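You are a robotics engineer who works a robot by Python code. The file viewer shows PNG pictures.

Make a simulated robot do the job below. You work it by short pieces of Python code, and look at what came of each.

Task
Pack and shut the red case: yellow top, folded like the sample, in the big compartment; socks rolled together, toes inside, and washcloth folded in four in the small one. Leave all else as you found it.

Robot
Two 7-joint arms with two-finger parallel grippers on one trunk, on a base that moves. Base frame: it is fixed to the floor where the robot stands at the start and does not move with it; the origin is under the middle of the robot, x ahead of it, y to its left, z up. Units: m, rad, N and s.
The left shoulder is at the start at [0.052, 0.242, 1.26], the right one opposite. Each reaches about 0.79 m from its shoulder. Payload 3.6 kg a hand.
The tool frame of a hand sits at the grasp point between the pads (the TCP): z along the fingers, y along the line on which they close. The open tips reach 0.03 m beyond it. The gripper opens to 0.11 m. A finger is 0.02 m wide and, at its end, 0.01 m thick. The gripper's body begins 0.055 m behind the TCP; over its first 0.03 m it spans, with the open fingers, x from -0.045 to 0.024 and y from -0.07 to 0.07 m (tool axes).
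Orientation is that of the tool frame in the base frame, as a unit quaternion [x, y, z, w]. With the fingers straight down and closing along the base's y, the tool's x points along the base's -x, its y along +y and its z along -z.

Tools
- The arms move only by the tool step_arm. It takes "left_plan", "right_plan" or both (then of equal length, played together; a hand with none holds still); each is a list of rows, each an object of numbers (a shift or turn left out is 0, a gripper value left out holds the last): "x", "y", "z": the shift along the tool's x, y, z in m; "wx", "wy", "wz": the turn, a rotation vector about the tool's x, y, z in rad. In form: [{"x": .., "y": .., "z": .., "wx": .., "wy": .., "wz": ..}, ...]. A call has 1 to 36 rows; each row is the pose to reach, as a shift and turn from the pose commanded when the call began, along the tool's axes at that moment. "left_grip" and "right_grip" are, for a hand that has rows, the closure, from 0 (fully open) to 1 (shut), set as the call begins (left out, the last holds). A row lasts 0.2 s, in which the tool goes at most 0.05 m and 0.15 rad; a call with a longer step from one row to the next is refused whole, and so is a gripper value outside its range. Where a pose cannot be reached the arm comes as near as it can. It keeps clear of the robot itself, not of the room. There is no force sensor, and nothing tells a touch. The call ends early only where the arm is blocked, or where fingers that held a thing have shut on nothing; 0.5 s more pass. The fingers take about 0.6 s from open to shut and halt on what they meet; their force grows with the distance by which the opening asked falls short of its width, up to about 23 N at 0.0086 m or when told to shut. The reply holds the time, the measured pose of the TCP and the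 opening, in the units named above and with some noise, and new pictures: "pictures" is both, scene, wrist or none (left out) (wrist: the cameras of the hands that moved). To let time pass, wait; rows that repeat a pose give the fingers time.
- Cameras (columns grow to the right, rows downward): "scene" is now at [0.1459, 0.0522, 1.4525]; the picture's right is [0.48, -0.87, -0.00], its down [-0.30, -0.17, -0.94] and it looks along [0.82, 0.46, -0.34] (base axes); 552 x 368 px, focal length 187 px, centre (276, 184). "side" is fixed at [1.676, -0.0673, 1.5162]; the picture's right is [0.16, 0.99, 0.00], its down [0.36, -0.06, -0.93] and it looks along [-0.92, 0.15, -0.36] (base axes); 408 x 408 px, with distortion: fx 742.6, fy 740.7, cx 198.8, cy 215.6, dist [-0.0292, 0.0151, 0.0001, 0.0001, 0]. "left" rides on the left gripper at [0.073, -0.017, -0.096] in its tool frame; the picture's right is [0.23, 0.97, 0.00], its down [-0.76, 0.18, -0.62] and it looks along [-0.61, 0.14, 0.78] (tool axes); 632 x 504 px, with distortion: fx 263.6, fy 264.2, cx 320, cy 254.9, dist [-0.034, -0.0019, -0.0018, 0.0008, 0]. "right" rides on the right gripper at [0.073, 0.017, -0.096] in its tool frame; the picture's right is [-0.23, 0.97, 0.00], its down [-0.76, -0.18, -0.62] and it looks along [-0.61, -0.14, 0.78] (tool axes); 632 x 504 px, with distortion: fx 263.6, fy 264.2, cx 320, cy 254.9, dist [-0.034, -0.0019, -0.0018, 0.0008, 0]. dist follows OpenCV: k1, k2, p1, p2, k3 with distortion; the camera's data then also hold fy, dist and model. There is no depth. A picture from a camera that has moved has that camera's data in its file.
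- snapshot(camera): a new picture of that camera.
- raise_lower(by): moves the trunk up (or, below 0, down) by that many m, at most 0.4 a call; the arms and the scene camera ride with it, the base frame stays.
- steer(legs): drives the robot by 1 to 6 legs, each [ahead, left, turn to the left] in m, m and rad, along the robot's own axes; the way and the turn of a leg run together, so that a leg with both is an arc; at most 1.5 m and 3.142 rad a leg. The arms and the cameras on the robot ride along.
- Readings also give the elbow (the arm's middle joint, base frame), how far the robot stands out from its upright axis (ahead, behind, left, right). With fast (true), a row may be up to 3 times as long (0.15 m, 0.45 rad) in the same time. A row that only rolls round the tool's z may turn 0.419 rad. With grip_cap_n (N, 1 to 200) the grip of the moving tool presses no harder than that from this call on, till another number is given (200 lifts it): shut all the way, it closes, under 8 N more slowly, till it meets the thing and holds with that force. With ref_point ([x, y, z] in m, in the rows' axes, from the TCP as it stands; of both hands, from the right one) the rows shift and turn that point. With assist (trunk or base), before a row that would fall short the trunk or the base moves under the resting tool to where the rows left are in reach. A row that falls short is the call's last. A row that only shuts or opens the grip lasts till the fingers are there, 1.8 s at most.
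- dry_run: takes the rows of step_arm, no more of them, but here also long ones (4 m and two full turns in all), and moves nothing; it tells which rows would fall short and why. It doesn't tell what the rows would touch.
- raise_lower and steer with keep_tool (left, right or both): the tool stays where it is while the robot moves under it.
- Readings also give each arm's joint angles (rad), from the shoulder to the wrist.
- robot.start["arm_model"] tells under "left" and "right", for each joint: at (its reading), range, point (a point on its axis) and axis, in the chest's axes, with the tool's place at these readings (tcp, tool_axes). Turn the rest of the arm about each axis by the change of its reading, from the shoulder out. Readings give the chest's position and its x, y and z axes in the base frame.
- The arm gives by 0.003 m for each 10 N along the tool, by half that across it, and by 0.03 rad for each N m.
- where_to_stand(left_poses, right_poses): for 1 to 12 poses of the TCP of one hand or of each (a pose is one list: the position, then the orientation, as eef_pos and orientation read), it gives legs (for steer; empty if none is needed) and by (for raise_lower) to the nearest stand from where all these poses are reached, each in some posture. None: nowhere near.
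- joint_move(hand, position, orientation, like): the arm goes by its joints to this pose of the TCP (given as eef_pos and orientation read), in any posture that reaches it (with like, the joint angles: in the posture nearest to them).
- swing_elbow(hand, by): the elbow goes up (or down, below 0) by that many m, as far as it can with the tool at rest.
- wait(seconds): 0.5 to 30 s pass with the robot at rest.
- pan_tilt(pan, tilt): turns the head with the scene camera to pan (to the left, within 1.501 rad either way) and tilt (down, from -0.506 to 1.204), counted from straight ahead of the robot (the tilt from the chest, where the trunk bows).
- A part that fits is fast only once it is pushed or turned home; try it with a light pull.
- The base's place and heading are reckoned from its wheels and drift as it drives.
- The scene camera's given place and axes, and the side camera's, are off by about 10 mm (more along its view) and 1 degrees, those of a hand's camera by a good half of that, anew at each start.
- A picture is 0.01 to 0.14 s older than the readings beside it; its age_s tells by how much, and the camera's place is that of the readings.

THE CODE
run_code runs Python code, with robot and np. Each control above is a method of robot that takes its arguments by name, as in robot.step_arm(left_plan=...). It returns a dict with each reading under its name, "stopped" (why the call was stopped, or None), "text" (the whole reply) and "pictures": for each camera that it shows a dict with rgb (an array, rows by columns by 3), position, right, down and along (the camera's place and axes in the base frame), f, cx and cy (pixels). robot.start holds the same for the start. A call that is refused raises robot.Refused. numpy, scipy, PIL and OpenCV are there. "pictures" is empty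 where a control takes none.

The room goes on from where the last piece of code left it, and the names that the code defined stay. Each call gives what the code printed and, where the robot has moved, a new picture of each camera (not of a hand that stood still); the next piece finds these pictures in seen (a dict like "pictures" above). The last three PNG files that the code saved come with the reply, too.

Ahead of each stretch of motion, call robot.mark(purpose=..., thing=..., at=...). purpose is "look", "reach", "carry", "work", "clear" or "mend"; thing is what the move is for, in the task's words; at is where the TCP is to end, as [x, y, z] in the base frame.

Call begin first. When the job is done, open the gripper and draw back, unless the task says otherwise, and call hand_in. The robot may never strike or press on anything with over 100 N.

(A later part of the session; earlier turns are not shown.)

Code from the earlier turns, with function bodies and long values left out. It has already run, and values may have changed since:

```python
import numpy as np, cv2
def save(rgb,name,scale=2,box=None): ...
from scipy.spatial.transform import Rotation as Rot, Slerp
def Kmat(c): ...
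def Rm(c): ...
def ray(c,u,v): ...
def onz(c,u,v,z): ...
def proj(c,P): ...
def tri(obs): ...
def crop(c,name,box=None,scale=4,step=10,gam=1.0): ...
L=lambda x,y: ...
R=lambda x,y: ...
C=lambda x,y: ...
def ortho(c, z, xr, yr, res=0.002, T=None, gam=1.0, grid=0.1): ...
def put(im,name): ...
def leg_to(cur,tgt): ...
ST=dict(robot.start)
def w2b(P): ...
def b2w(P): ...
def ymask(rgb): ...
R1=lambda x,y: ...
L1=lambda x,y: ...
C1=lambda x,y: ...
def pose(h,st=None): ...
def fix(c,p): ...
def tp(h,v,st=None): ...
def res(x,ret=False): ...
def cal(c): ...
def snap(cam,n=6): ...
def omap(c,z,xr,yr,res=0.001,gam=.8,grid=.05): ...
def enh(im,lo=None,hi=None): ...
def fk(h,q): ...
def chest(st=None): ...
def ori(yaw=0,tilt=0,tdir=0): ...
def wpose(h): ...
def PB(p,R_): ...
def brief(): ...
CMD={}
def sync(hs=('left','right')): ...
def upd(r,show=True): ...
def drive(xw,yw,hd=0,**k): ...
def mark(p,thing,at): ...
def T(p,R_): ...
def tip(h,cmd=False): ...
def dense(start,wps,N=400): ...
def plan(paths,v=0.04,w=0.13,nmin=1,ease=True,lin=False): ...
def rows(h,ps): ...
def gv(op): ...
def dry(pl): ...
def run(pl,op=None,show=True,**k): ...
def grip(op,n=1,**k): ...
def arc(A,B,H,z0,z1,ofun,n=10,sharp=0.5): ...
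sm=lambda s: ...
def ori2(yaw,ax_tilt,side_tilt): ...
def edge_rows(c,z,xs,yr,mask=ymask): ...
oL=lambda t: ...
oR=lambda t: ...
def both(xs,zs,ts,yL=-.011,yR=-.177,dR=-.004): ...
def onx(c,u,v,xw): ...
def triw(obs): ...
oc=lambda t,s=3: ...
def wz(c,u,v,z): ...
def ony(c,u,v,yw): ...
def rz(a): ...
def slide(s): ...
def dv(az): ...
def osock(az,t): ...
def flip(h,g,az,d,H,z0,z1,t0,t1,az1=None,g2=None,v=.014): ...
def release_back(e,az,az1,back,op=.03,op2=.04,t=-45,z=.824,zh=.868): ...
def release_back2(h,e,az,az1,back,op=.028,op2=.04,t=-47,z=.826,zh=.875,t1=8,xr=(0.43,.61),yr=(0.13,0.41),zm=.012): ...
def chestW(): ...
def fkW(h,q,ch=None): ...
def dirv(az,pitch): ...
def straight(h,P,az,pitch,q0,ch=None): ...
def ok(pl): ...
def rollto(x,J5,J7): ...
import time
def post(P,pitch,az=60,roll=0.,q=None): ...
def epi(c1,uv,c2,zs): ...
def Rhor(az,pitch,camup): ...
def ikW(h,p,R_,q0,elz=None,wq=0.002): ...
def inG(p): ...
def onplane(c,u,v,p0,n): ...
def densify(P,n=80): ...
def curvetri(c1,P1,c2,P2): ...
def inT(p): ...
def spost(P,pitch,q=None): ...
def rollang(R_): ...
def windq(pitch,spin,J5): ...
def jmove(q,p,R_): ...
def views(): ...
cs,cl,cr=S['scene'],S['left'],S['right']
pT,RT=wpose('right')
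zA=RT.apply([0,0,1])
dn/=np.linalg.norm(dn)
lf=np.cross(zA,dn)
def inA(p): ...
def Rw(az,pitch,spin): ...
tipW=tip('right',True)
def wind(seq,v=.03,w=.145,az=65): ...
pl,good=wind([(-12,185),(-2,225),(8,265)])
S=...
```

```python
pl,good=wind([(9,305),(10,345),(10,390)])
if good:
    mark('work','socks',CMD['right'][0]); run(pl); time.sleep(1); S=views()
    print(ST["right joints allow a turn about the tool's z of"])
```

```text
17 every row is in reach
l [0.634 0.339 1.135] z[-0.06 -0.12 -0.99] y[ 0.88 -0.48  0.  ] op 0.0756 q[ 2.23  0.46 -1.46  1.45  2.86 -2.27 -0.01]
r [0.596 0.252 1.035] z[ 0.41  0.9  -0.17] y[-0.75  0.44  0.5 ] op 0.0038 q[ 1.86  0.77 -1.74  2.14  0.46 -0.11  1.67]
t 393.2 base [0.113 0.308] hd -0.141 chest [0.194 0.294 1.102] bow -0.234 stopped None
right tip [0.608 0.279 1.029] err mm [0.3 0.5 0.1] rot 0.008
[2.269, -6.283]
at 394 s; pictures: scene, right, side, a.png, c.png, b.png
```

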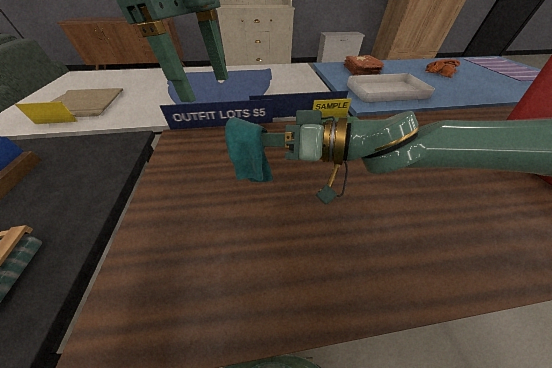

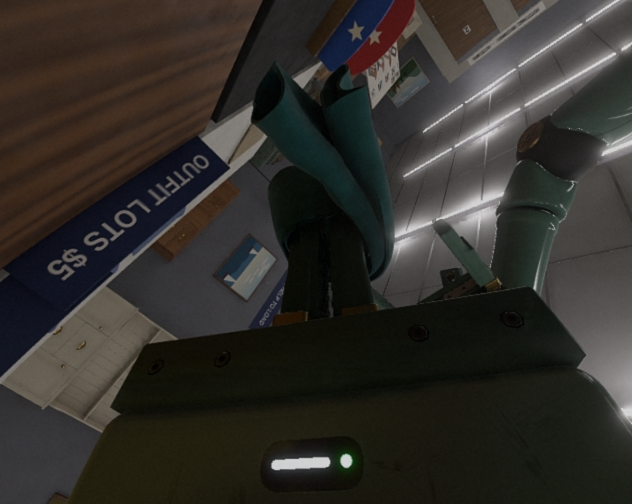

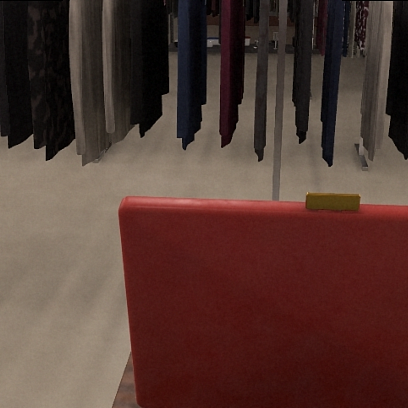

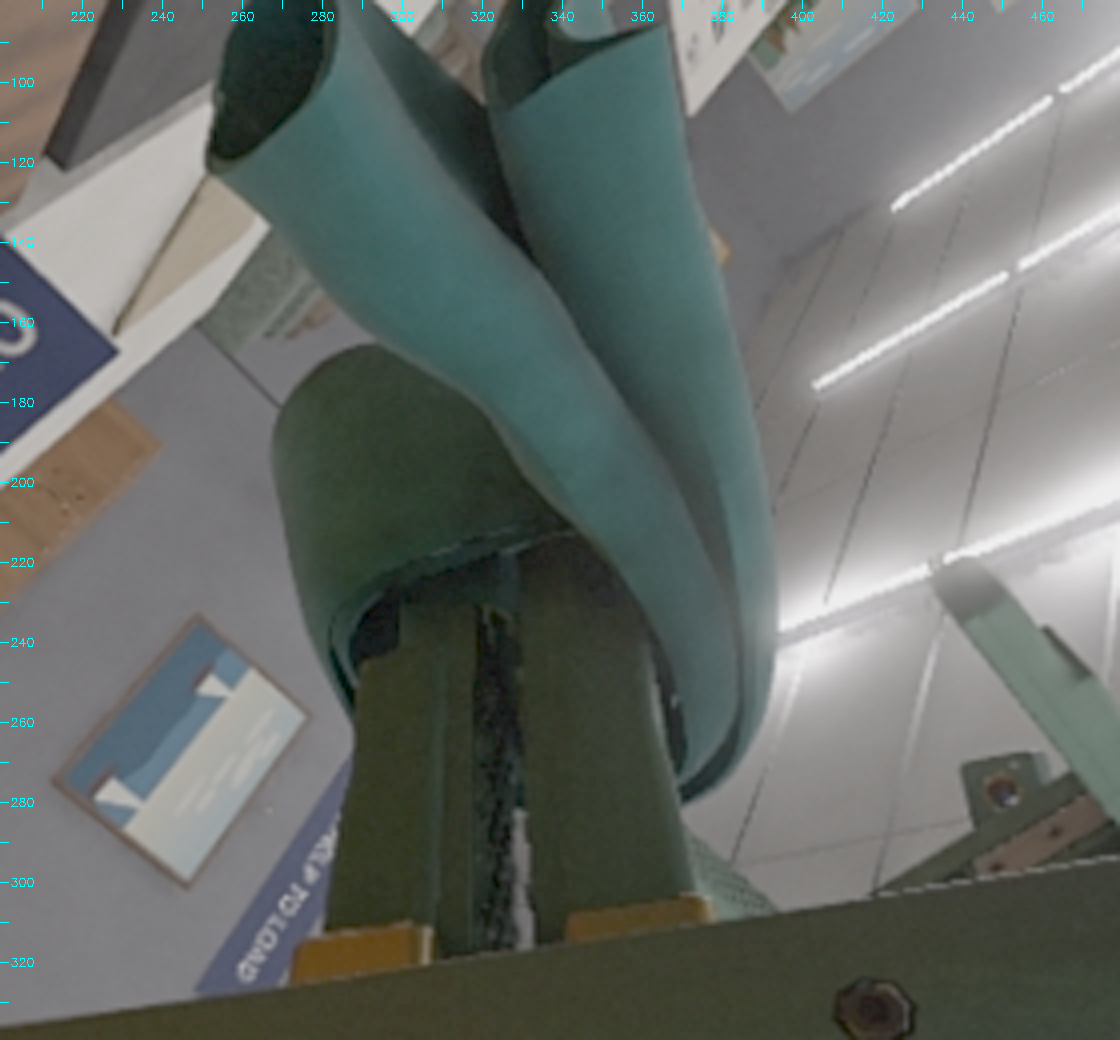

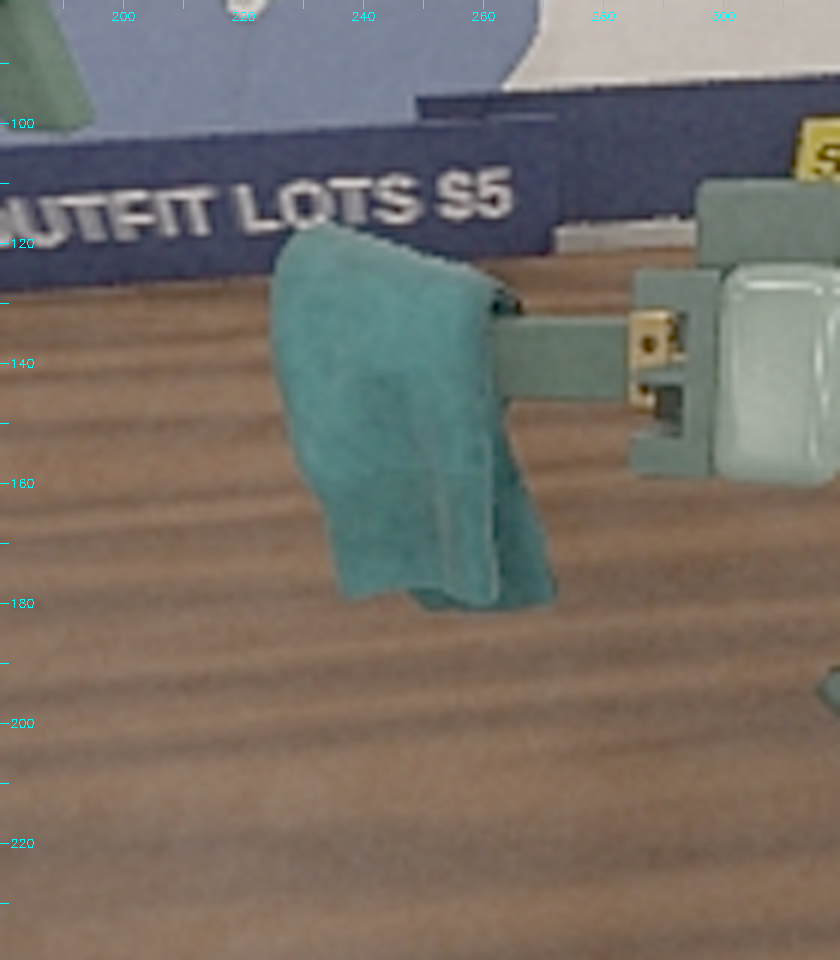

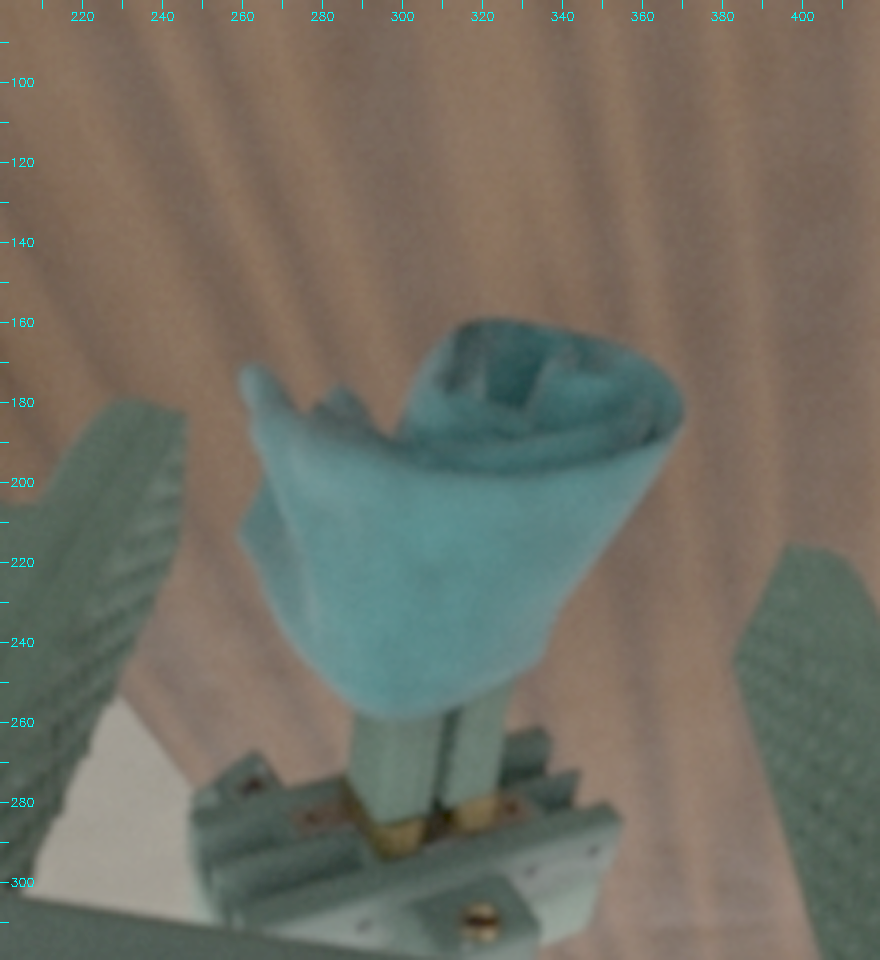

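```python
pl,good=wind([(10,422)])
if good:
    mark('work','socks',CMD['right'][0]); run(pl); time.sleep(1); S=views()
cs,cl,cr=S['scene'],S['left'],S['right']
pT,RT=wpose('right')
zA=RT.apply([0,0,1]); dn=np.array([0,0,-1.])+zA*zA[2]; dn/=np.linalg.norm(dn); lf=np.cross(zA,dn)
```

```text
5 every row is in reach
l [0.634 0.339 1.135] z[-0.06 -0.12 -0.99] y[ 0.88 -0.48  0.  ] op 0.0756 q[ 2.23  0.46 -1.46  1.45  2.86 -2.27 -0.01]
r [0.596 0.252 1.034] z[ 0.41  0.9  -0.17] y[-0.36  0.33  0.87] op 0.0038 q[ 1.8   0.78 -1.68  2.14  0.74 -0.14  1.93]
t 394.9 base [0.113 0.308] hd -0.141 chest [0.194 0.294 1.102] bow -0.234 stopped None
right tip [0.609 0.278 1.029] err mm [ 0.5  0.2 -0.2] rot 0.006
at 396 s; pictures: scene, right, side, a.png, c.png, b.png
```

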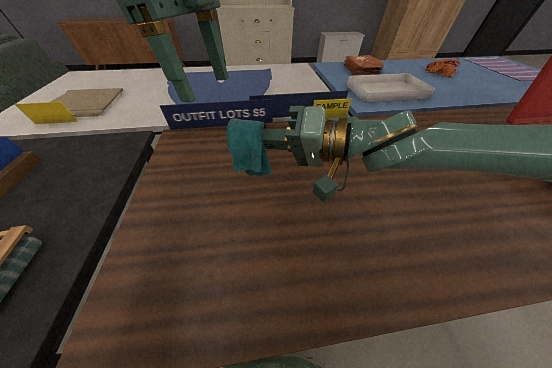

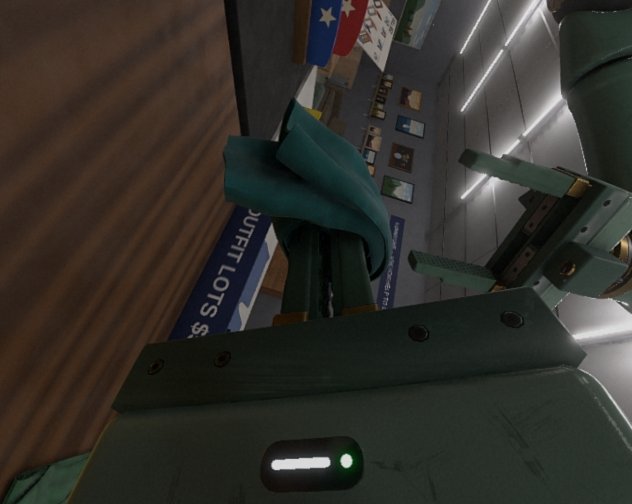

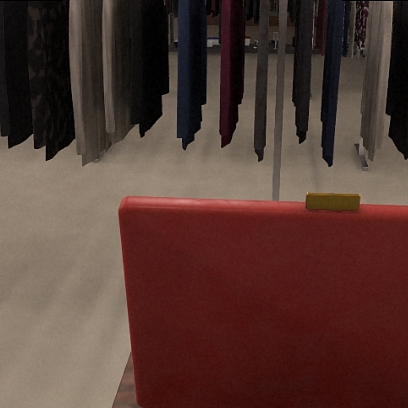

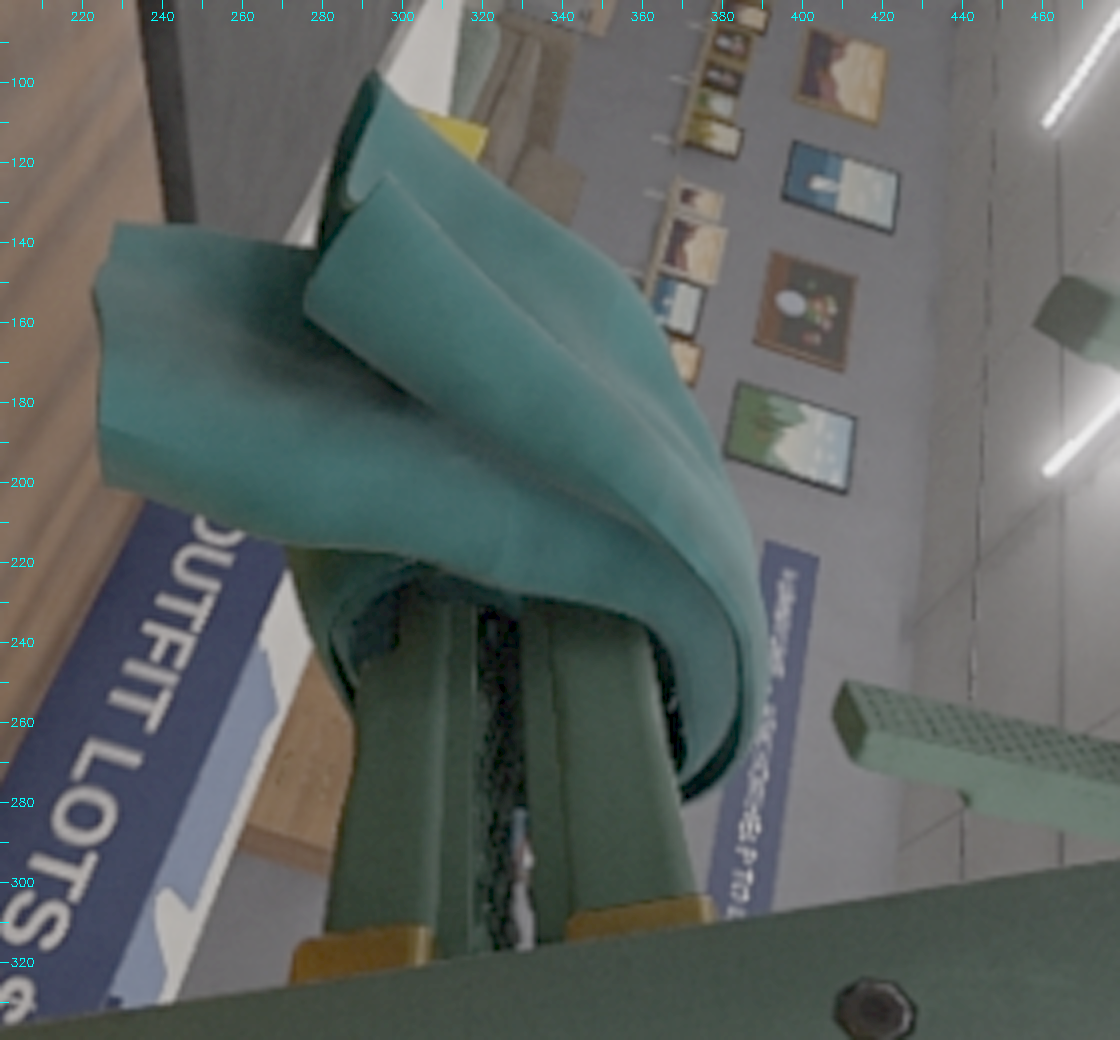

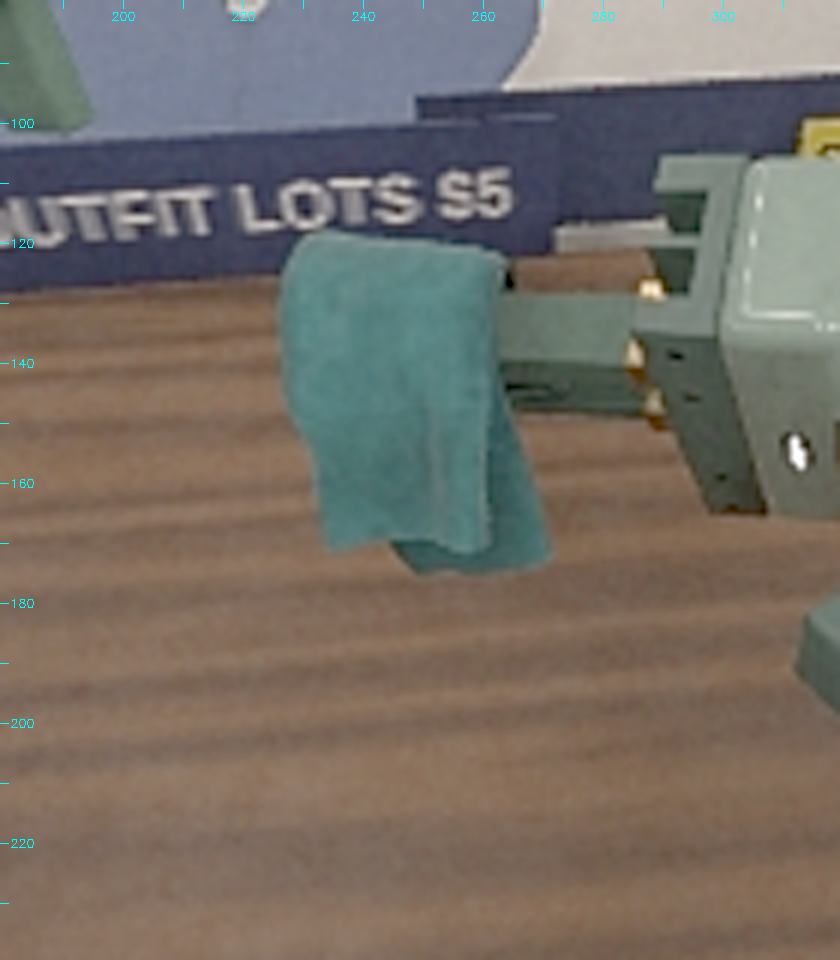

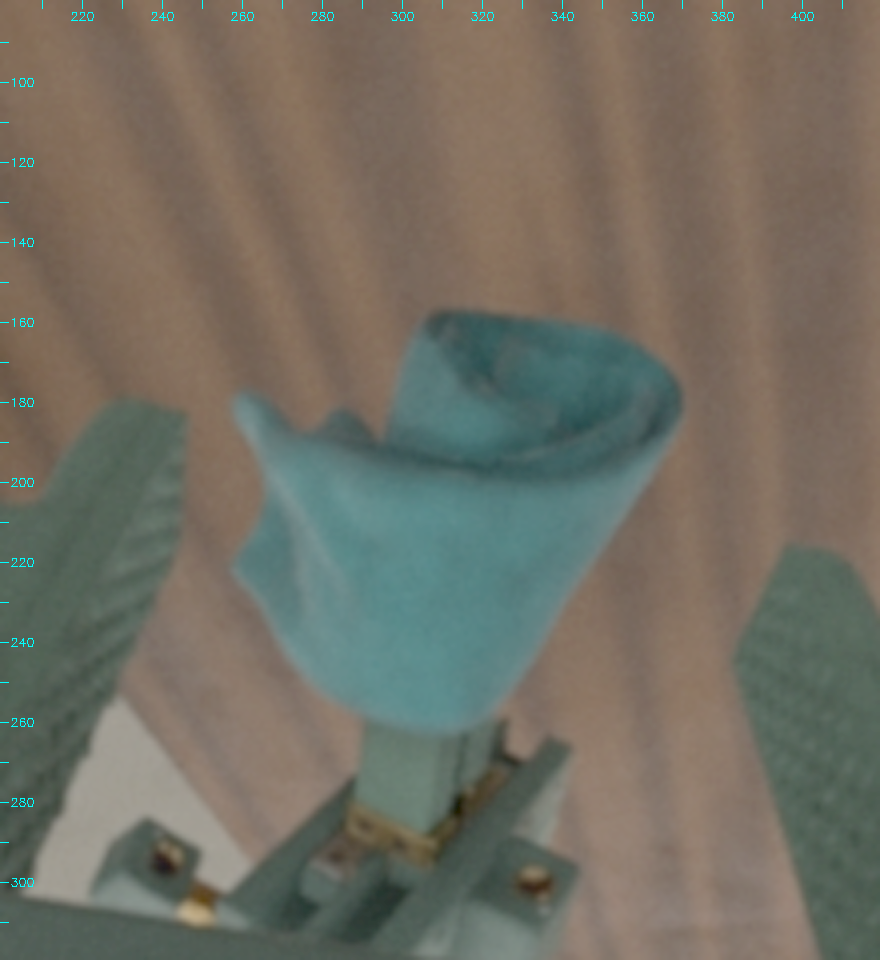

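```python
for nm,obs in [('outer cuff far',[(cs,234,171),(cr,293,97),(cl,259,178)]),('outer cuff near',[(cs,260.5,170),(cr,276,155)]),('inner cuff near',[(cs,271.5,173),(cr,226,200)]),('inner cuff far',[(cs,250,175),(cr,228,136)]),('inner cuff far',[(cl,284,183),(cr,228,136)]),
   ('far top',[(cs,232,118),(cl,335,198)]),('far right',[(cs,236,119),(cl,370,181)]),('far left',[(cs,226,135),(cl,290,191)])]:
    p,e=triw(obs); print(nm,inA(p),np.round(e,1).tolist())
for nm,uv,zz in [('right',(370,181),.035),('right mid',(350,213),.012),('left',(268,195),.02),('bottom',(310,158),.04)]:
    print(nm,inA(onplane(cl,*uv,pT+(0.03+zz)*zA,zA)),inA(onplane(cl,*uv,pT-0.005*dn,dn)))
```

```text
outer cuff far [33. 56. 14.] [[-1.1, -0.4], [-3.4, -1.3], [0.4, 1.9]]
outer cuff near [ 32.  46. -36.] [[0.4, -1.1], [-2.8, -5.4]]
inner cuff near [ 46.  35. -50.] [[0.8, -2.0], [-6.0, -10.9]]
inner cuff far [56. 38. -6.] [[0.1, -0.7], [-1.8, -2.8]]
inner cuff far [58. 34.  4.] [[0.4, 0.2], [0.1, -1.0]]
far top [-26. -13.  31.] [[-1.0, 0.9], [1.7, 2.7]]
far right [-10. -40.  41.] [[-1.1, 1.0], [1.8, 3.1]]
far left [-15.  22.  27.] [[-0.5, 0.3], [0.8, 1.0]]
right [ 15. -43.  35.] [ -5. -39.  42.]
right mid [ -5. -29.  12.] [ -5. -29.  12.]
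left [-11.  40.  20.] [-5. 41. 17.]
bottom [36. 11. 40.] [-5. 11. 52.]
at 396 s; pictures: none, as the robot has not moved
```

```python
tA=tip('right')
def atA(d,l,z): return tA+d*dn+l*lf+z*zA
Rb=ori(-115,10,245)
plB=plan({'left':[T(atA(-0.05,0.006,0.024),Rb),T(atA(0.0,0.004,0.017),Rb),T(atA(0.022,0.003,0.016),Rb)]},v=.02)
ok(plB)
```

```text
DRY 7 every row is in reach
at 396 s; pictures: scene, side
```

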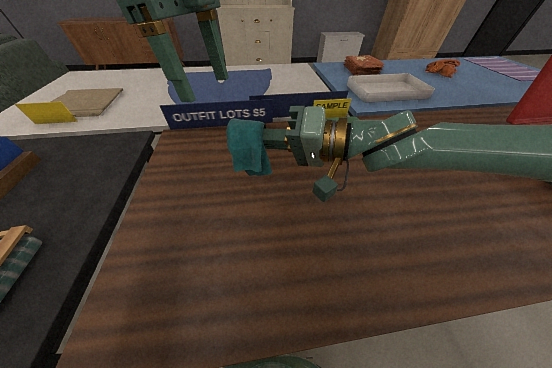

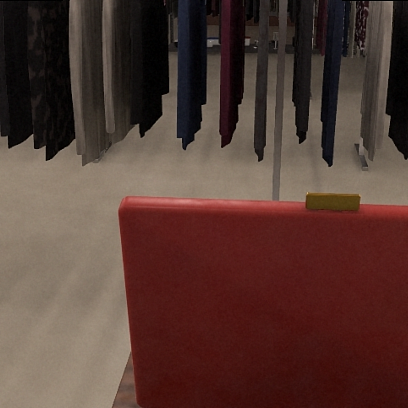

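```python
mark('reach','socks',plB['left'][-1][0])
run(plB,{'left':0.108})
S=views()
crop(S['left'],'b.png',(160,120,480,340),3,gam=.55)
crop(S['right'],'a.png',(200,40,520,340),3,gam=.5)
```

```text
l [0.613 0.295 1.035] z[-0.07 -0.16 -0.98] y[ 0.91 -0.42  0.01] op 0.1086 q[ 2.    0.44 -1.43  1.66  2.52 -1.99  0.05]
r [0.596 0.252 1.034] z[ 0.41  0.89 -0.17] y[-0.37  0.33  0.87] op 0.0038 q[ 1.8   0.78 -1.68  2.14  0.74 -0.14  1.93]
t 397.5 base [0.113 0.308] hd -0.141 chest [0.194 0.294 1.102] bow -0.234 stopped None
left tip [0.611 0.291 1.005] err mm [-0.3  0.1  0.7] rot 0.006
at 397 s; pictures: scene, left, side, c.png, b.png, a.png
```

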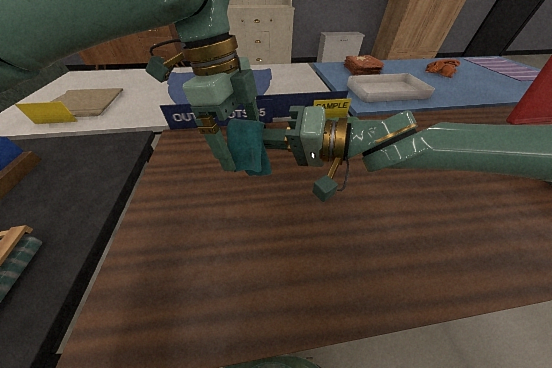

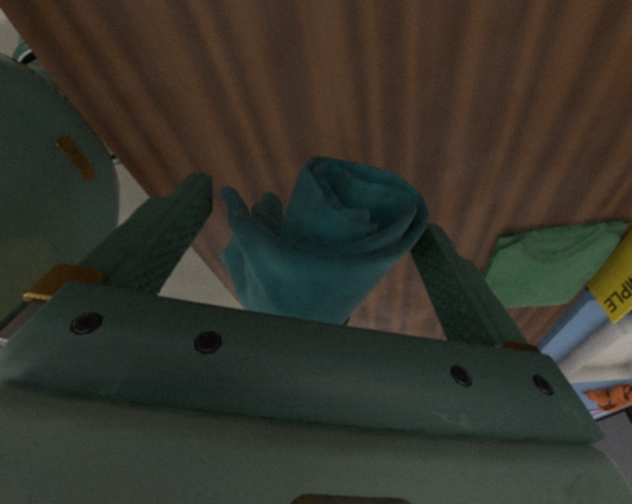

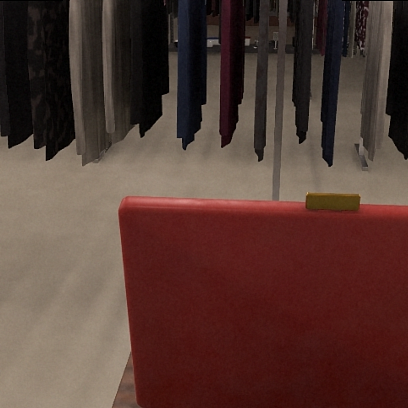

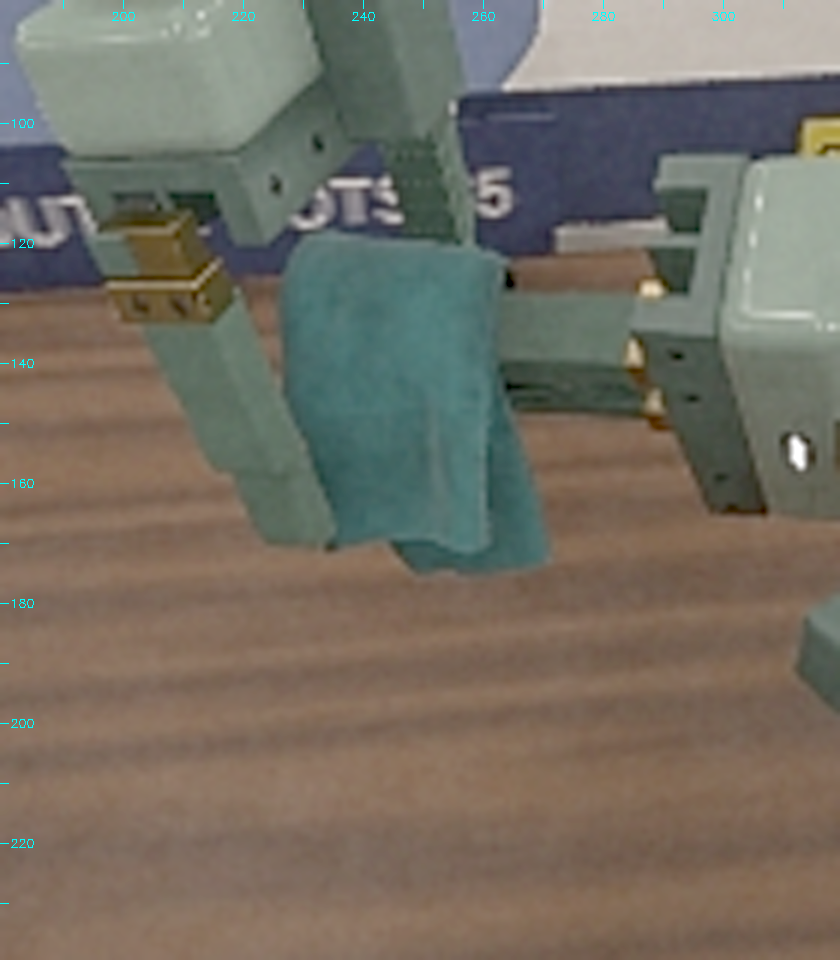

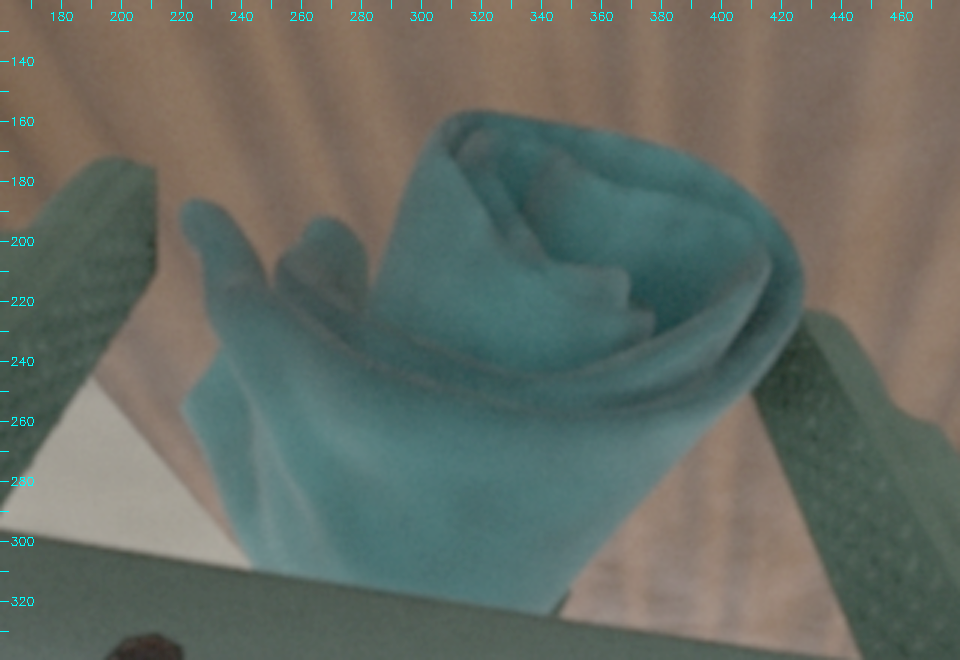

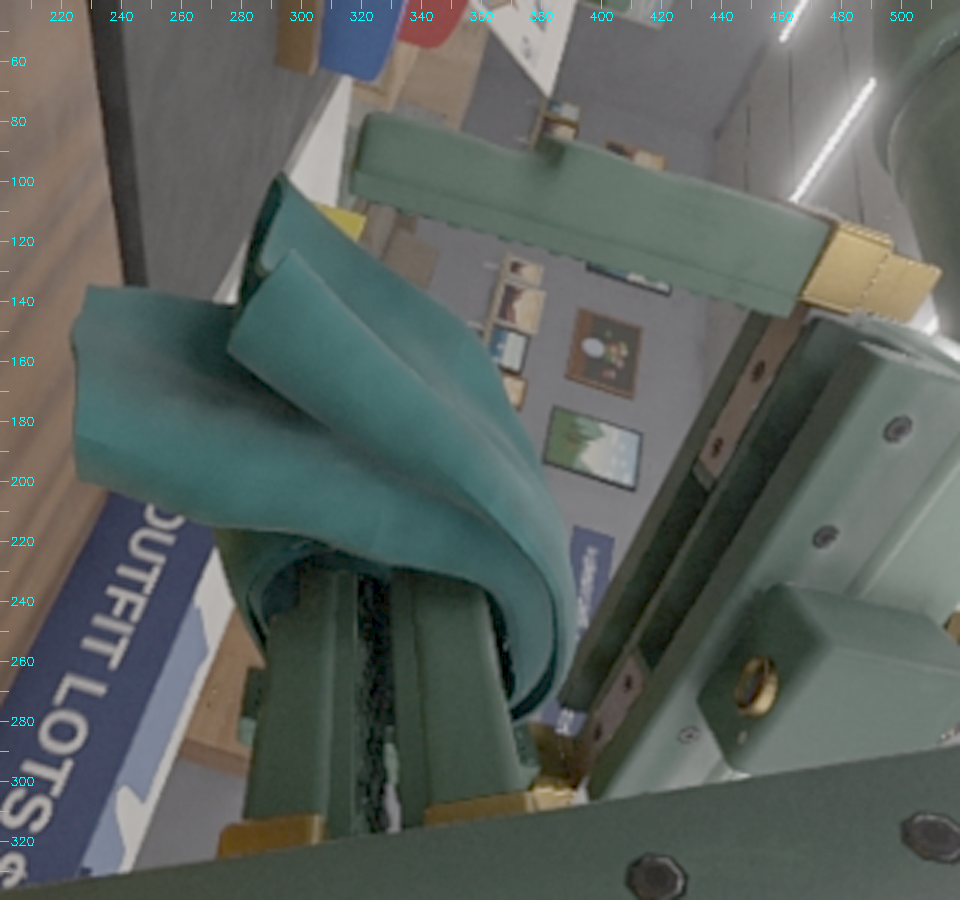

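```python
cs,cl,cr=S['scene'],S['left'],S['right']
p,e=triw([(cs,235,170.5),(cr,322,79)]); print('B finger near-outer corner',inA(p),np.round(e,1).tolist())
print('right cam only, inner corner on lf=0.057:',inA(onplane(cr,317,103,pT+0.0573*lf,lf)),'outer',inA(onplane(cr,322,79,pT+0.067*lf,lf)))
print('scene only',inA(onplane(cs,235,170.5,pT+0.067*lf,lf)),inA(onplane(cs,223.5,170,pT+0.067*lf,lf)))
pB,RB=wpose('left')
print('model',inA(pB+RB.apply([-.01,-.054,.03])),inA(pB+RB.apply([-.01,-.064,.03])))
```

```text
B finger near-outer corner [21. 67. -1.] [[0.0, -0.1], [-0.2, -0.6]]
right cam only, inner corner on lf=0.057: [20. 57.  5.] outer [20. 67. -0.]
scene only [21. 67. -0.] [23. 67. 22.]
model [22. 57.  6.] [22. 67.  6.]
at 397 s; pictures: none, as the robot has not moved
```

```python
mark('reach','socks',CMD['left'][0])
p,R_=CMD['left']
run({'left':[(p+0.001*zA,R_)]*2},{'left':0.0})
S=views()
crop(S['left'],'b.png',(200,120,440,340),4,gam=.55)
crop(S['right'],'a.png',(200,100,480,340),4,gam=.5)
```

```text
l [0.614 0.297 1.035] z[-0.07 -0.16 -0.98] y[ 0.91 -0.42  0.  ] op 0.0311 q[ 2.    0.44 -1.43  1.66  2.52 -1.99  0.04]
r [0.596 0.251 1.035] z[ 0.41  0.9  -0.17] y[-0.36  0.33  0.87] op 0.0038 q[ 1.81  0.78 -1.68  2.14  0.74 -0.14  1.93]
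t 398.8 base [0.113 0.308] hd -0.141 chest [0.194 0.294 1.102] bow -0.234 stopped None
left tip [0.612 0.292 1.005] err mm [0.8 1.  0.5] rot 0.004
at 401 s; pictures: scene, left, side, c.png, b.png, a.png
```

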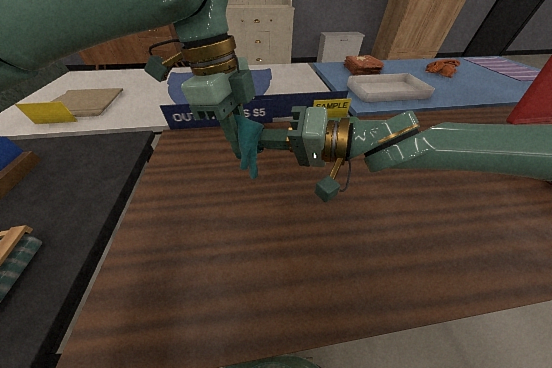

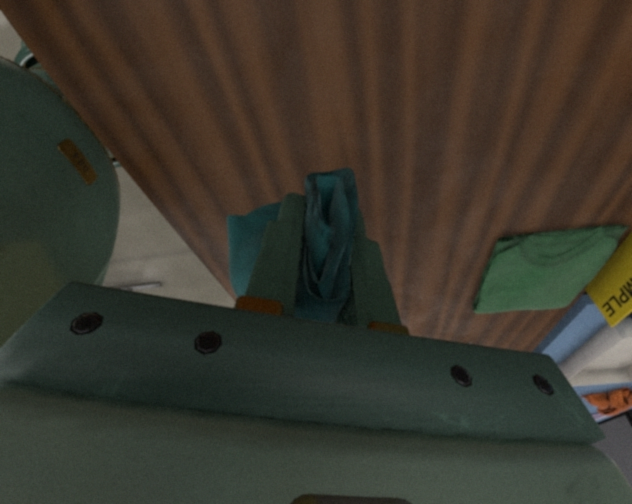

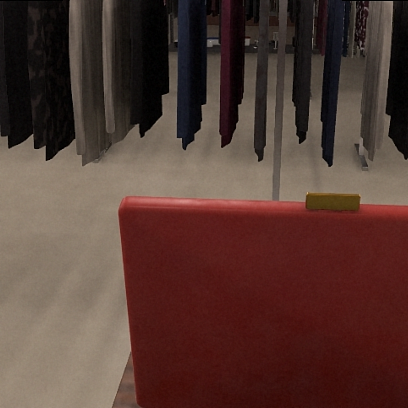

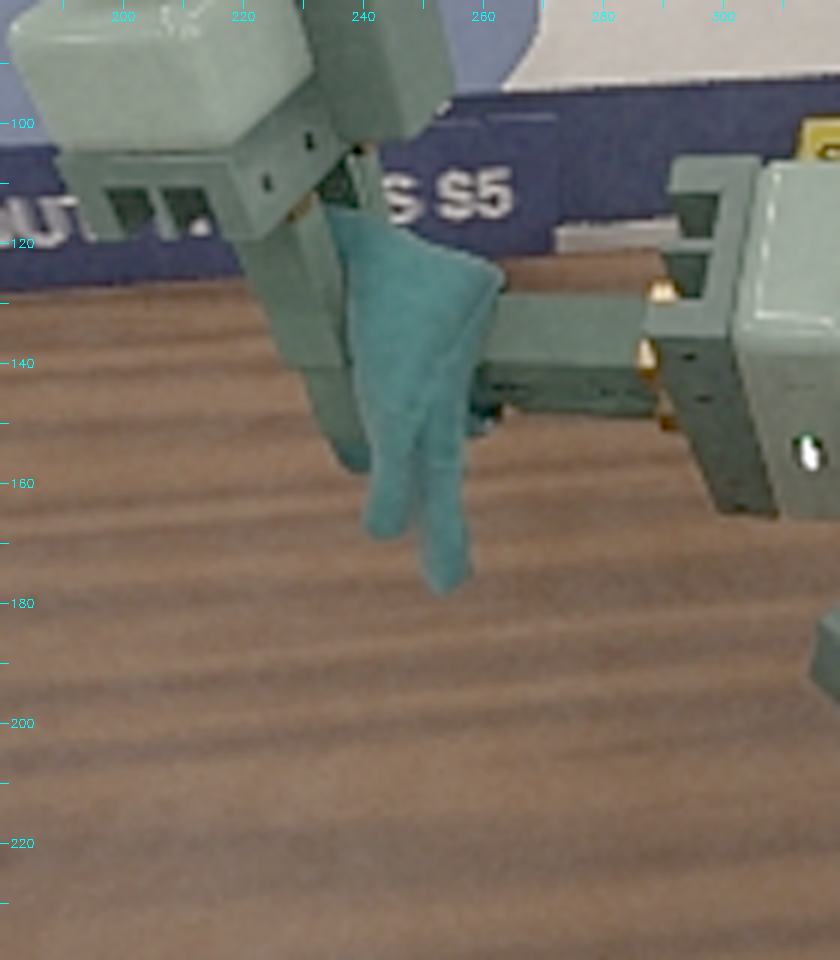

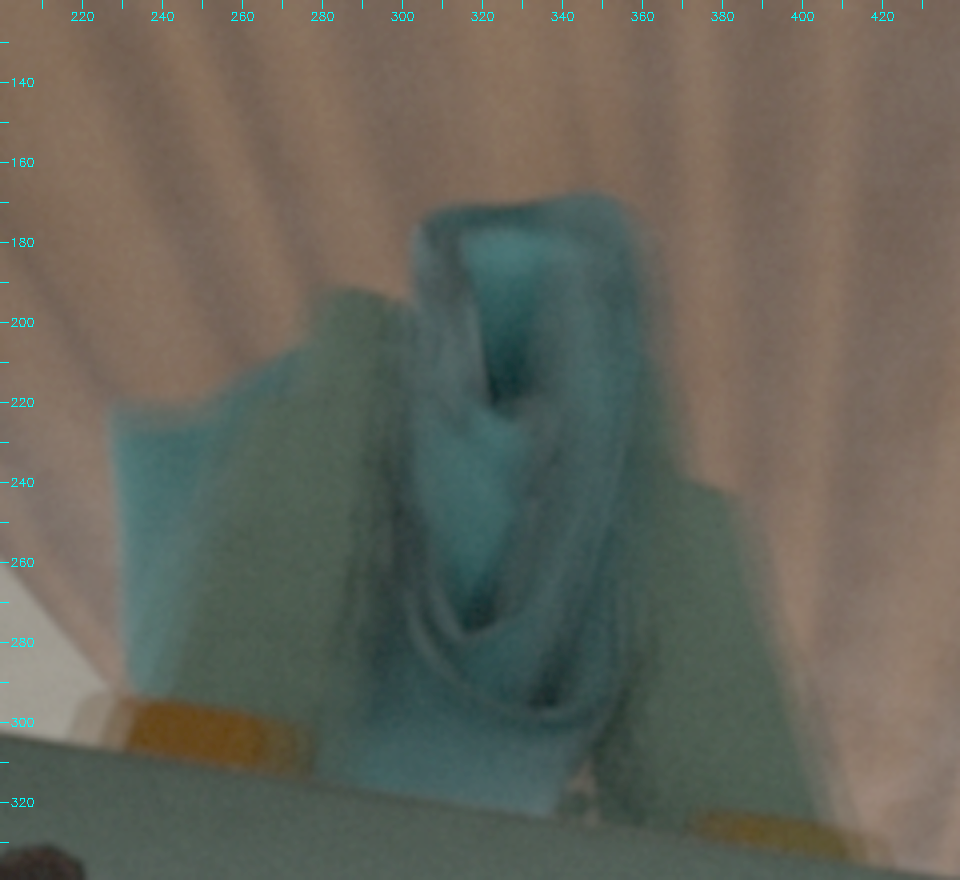

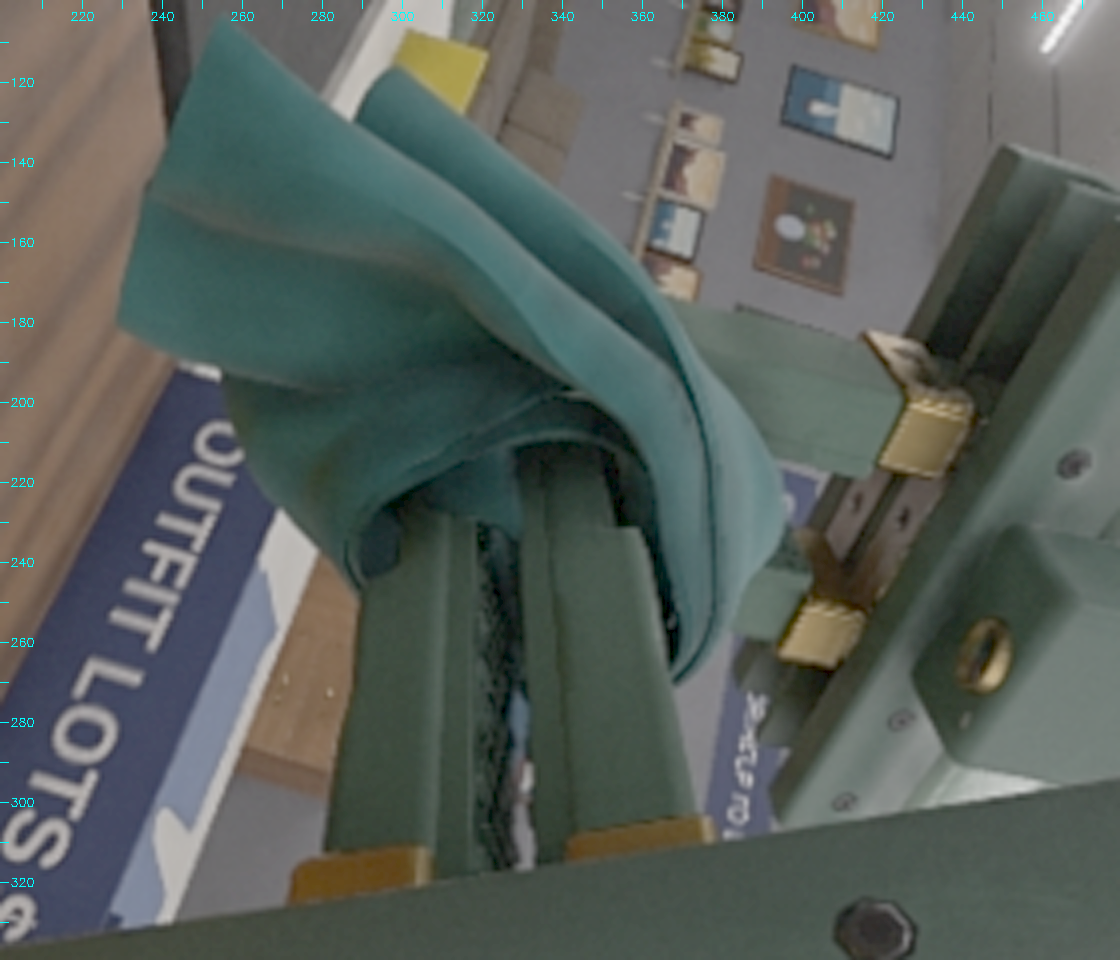

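```python
S=views()
crop(S['left'],'b.png',(200,120,440,340),4,gam=.55)
crop(S['right'],'a.png',(200,100,480,340),4,gam=.5)
r=robot.snapshot(camera='left'); print({k:v for k,v in r.items() if k not in('pictures','text')}); print(r['text'][:300])
```

```text
{'stopped': None, 'taken': ''}
taken
at 403 s; pictures: c.png, b.png, a.png
```

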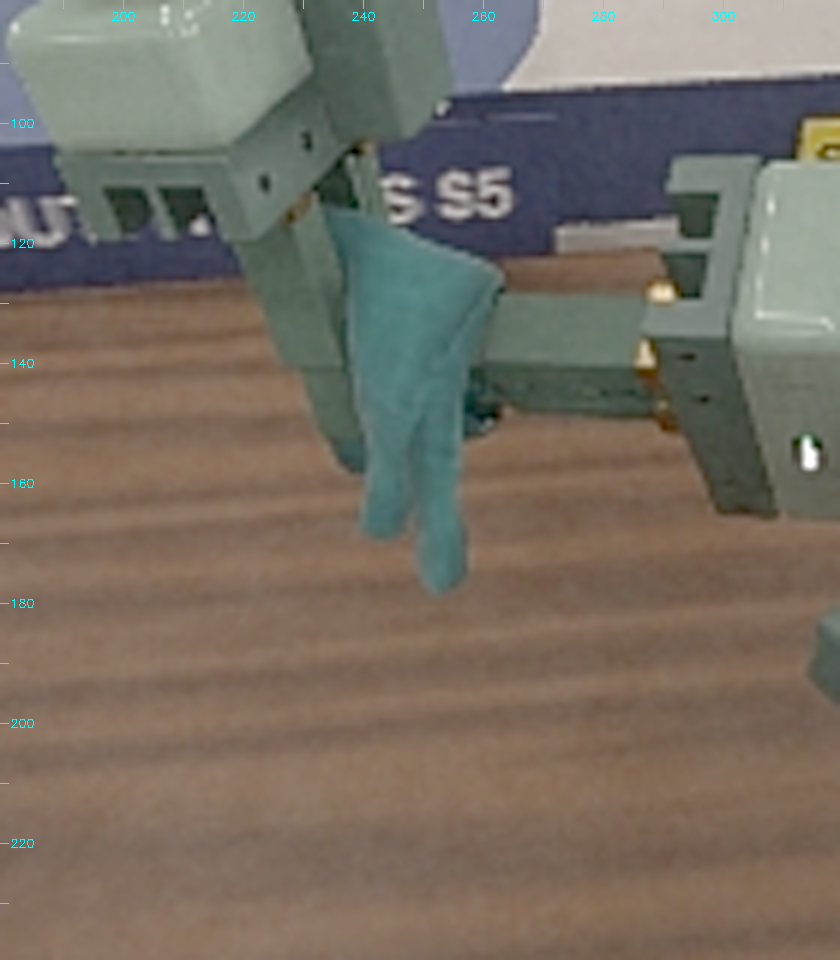

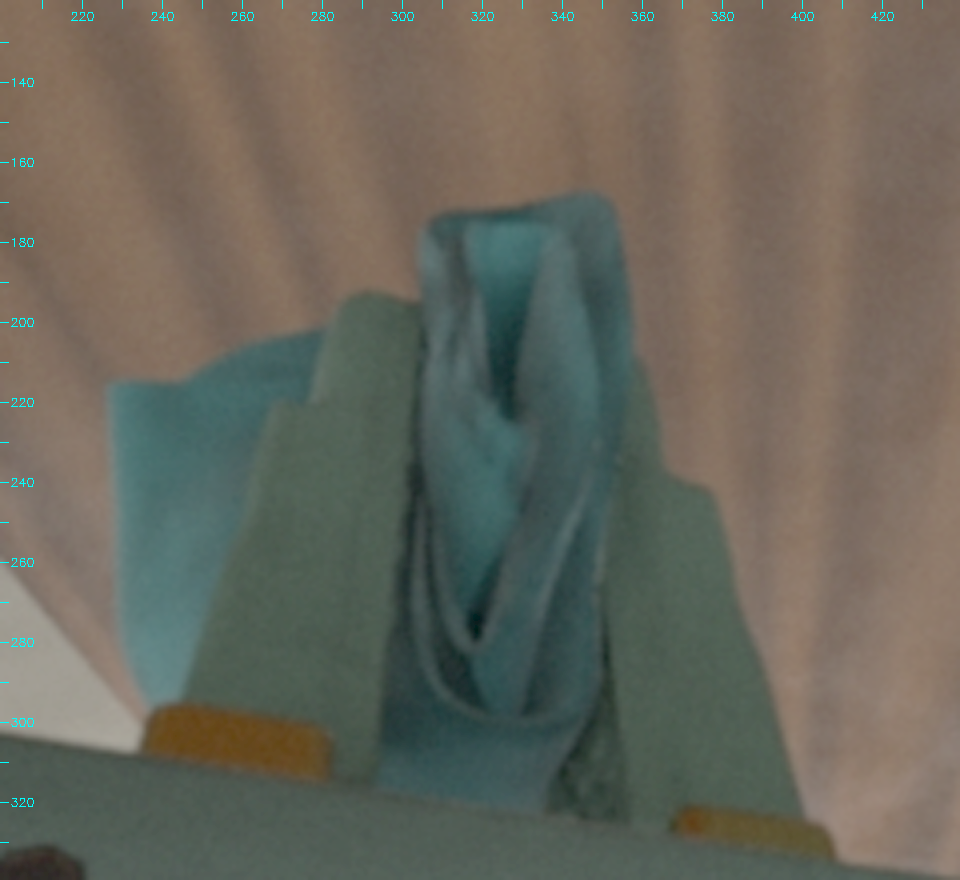

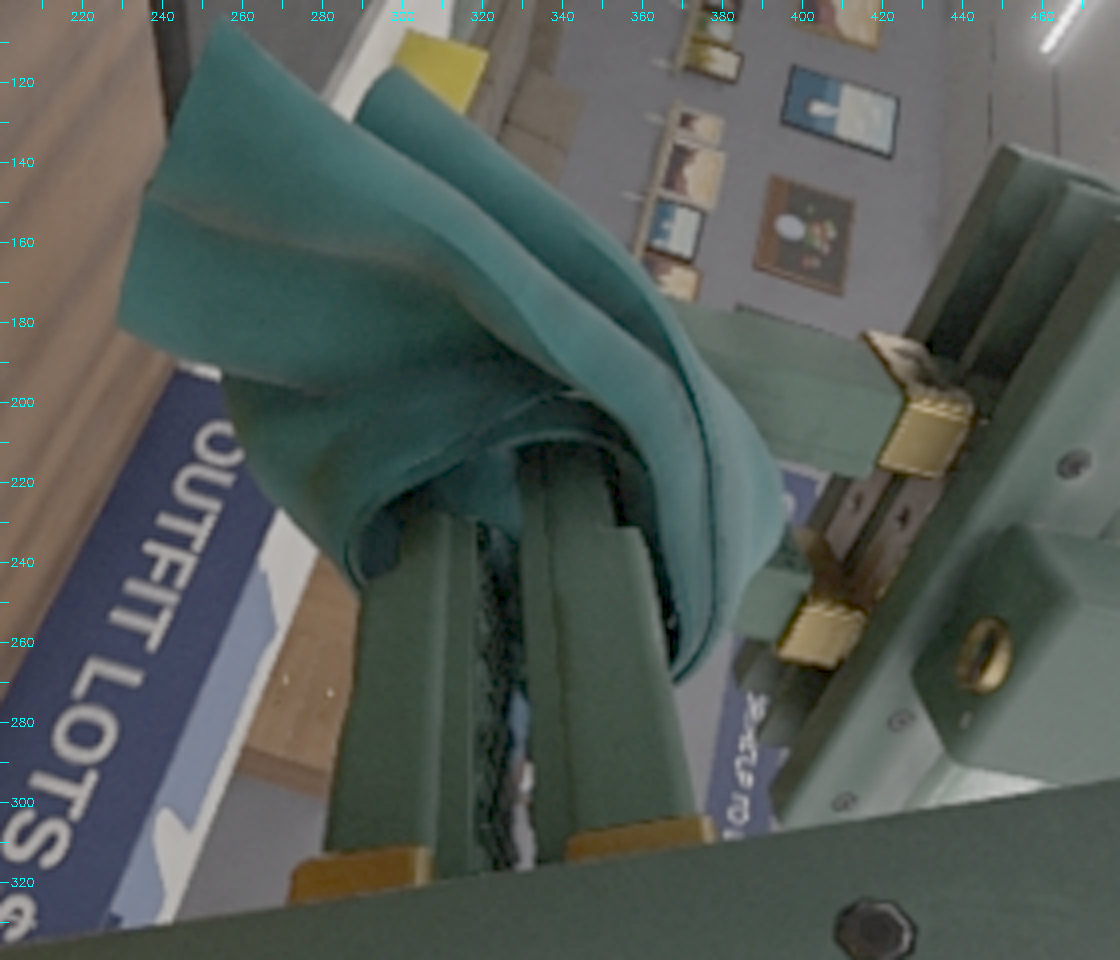

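```python
p,R_=CMD['right']
mark('clear','socks',p-0.06*zA)
run({'right':[(p-0.001*zA,R_),(p-0.004*zA,R_),(p-0.008*zA,R_)]},{'right':0.0125})
time.sleep(.5)
S=views()
crop(S['left'],'b.png',(200,120,440,340),4,gam=.55)
crop(S['right'],'a.png',(200,100,480,340),4,gam=.5)
```

```text
l [0.613 0.296 1.035] z[-0.08 -0.15 -0.99] y[ 0.9  -0.43 -0.  ] op 0.0134 q[ 2.    0.44 -1.44  1.65  2.54 -2.    0.04]
r [0.593 0.244 1.035] z[ 0.42  0.89 -0.18] y[-0.36  0.34  0.87] op 0.0118 q[ 1.83  0.81 -1.7   2.16  0.75 -0.13  1.92]
t 404.2 base [0.113 0.308] hd -0.141 chest [0.194 0.294 1.102] bow -0.234 stopped None
right tip [0.605 0.271 1.03 ] err mm [ 0.3 -0.2 -1.1] rot 0.004
at 407 s; pictures: scene, right, left, side, c.png, b.png, a.png
```

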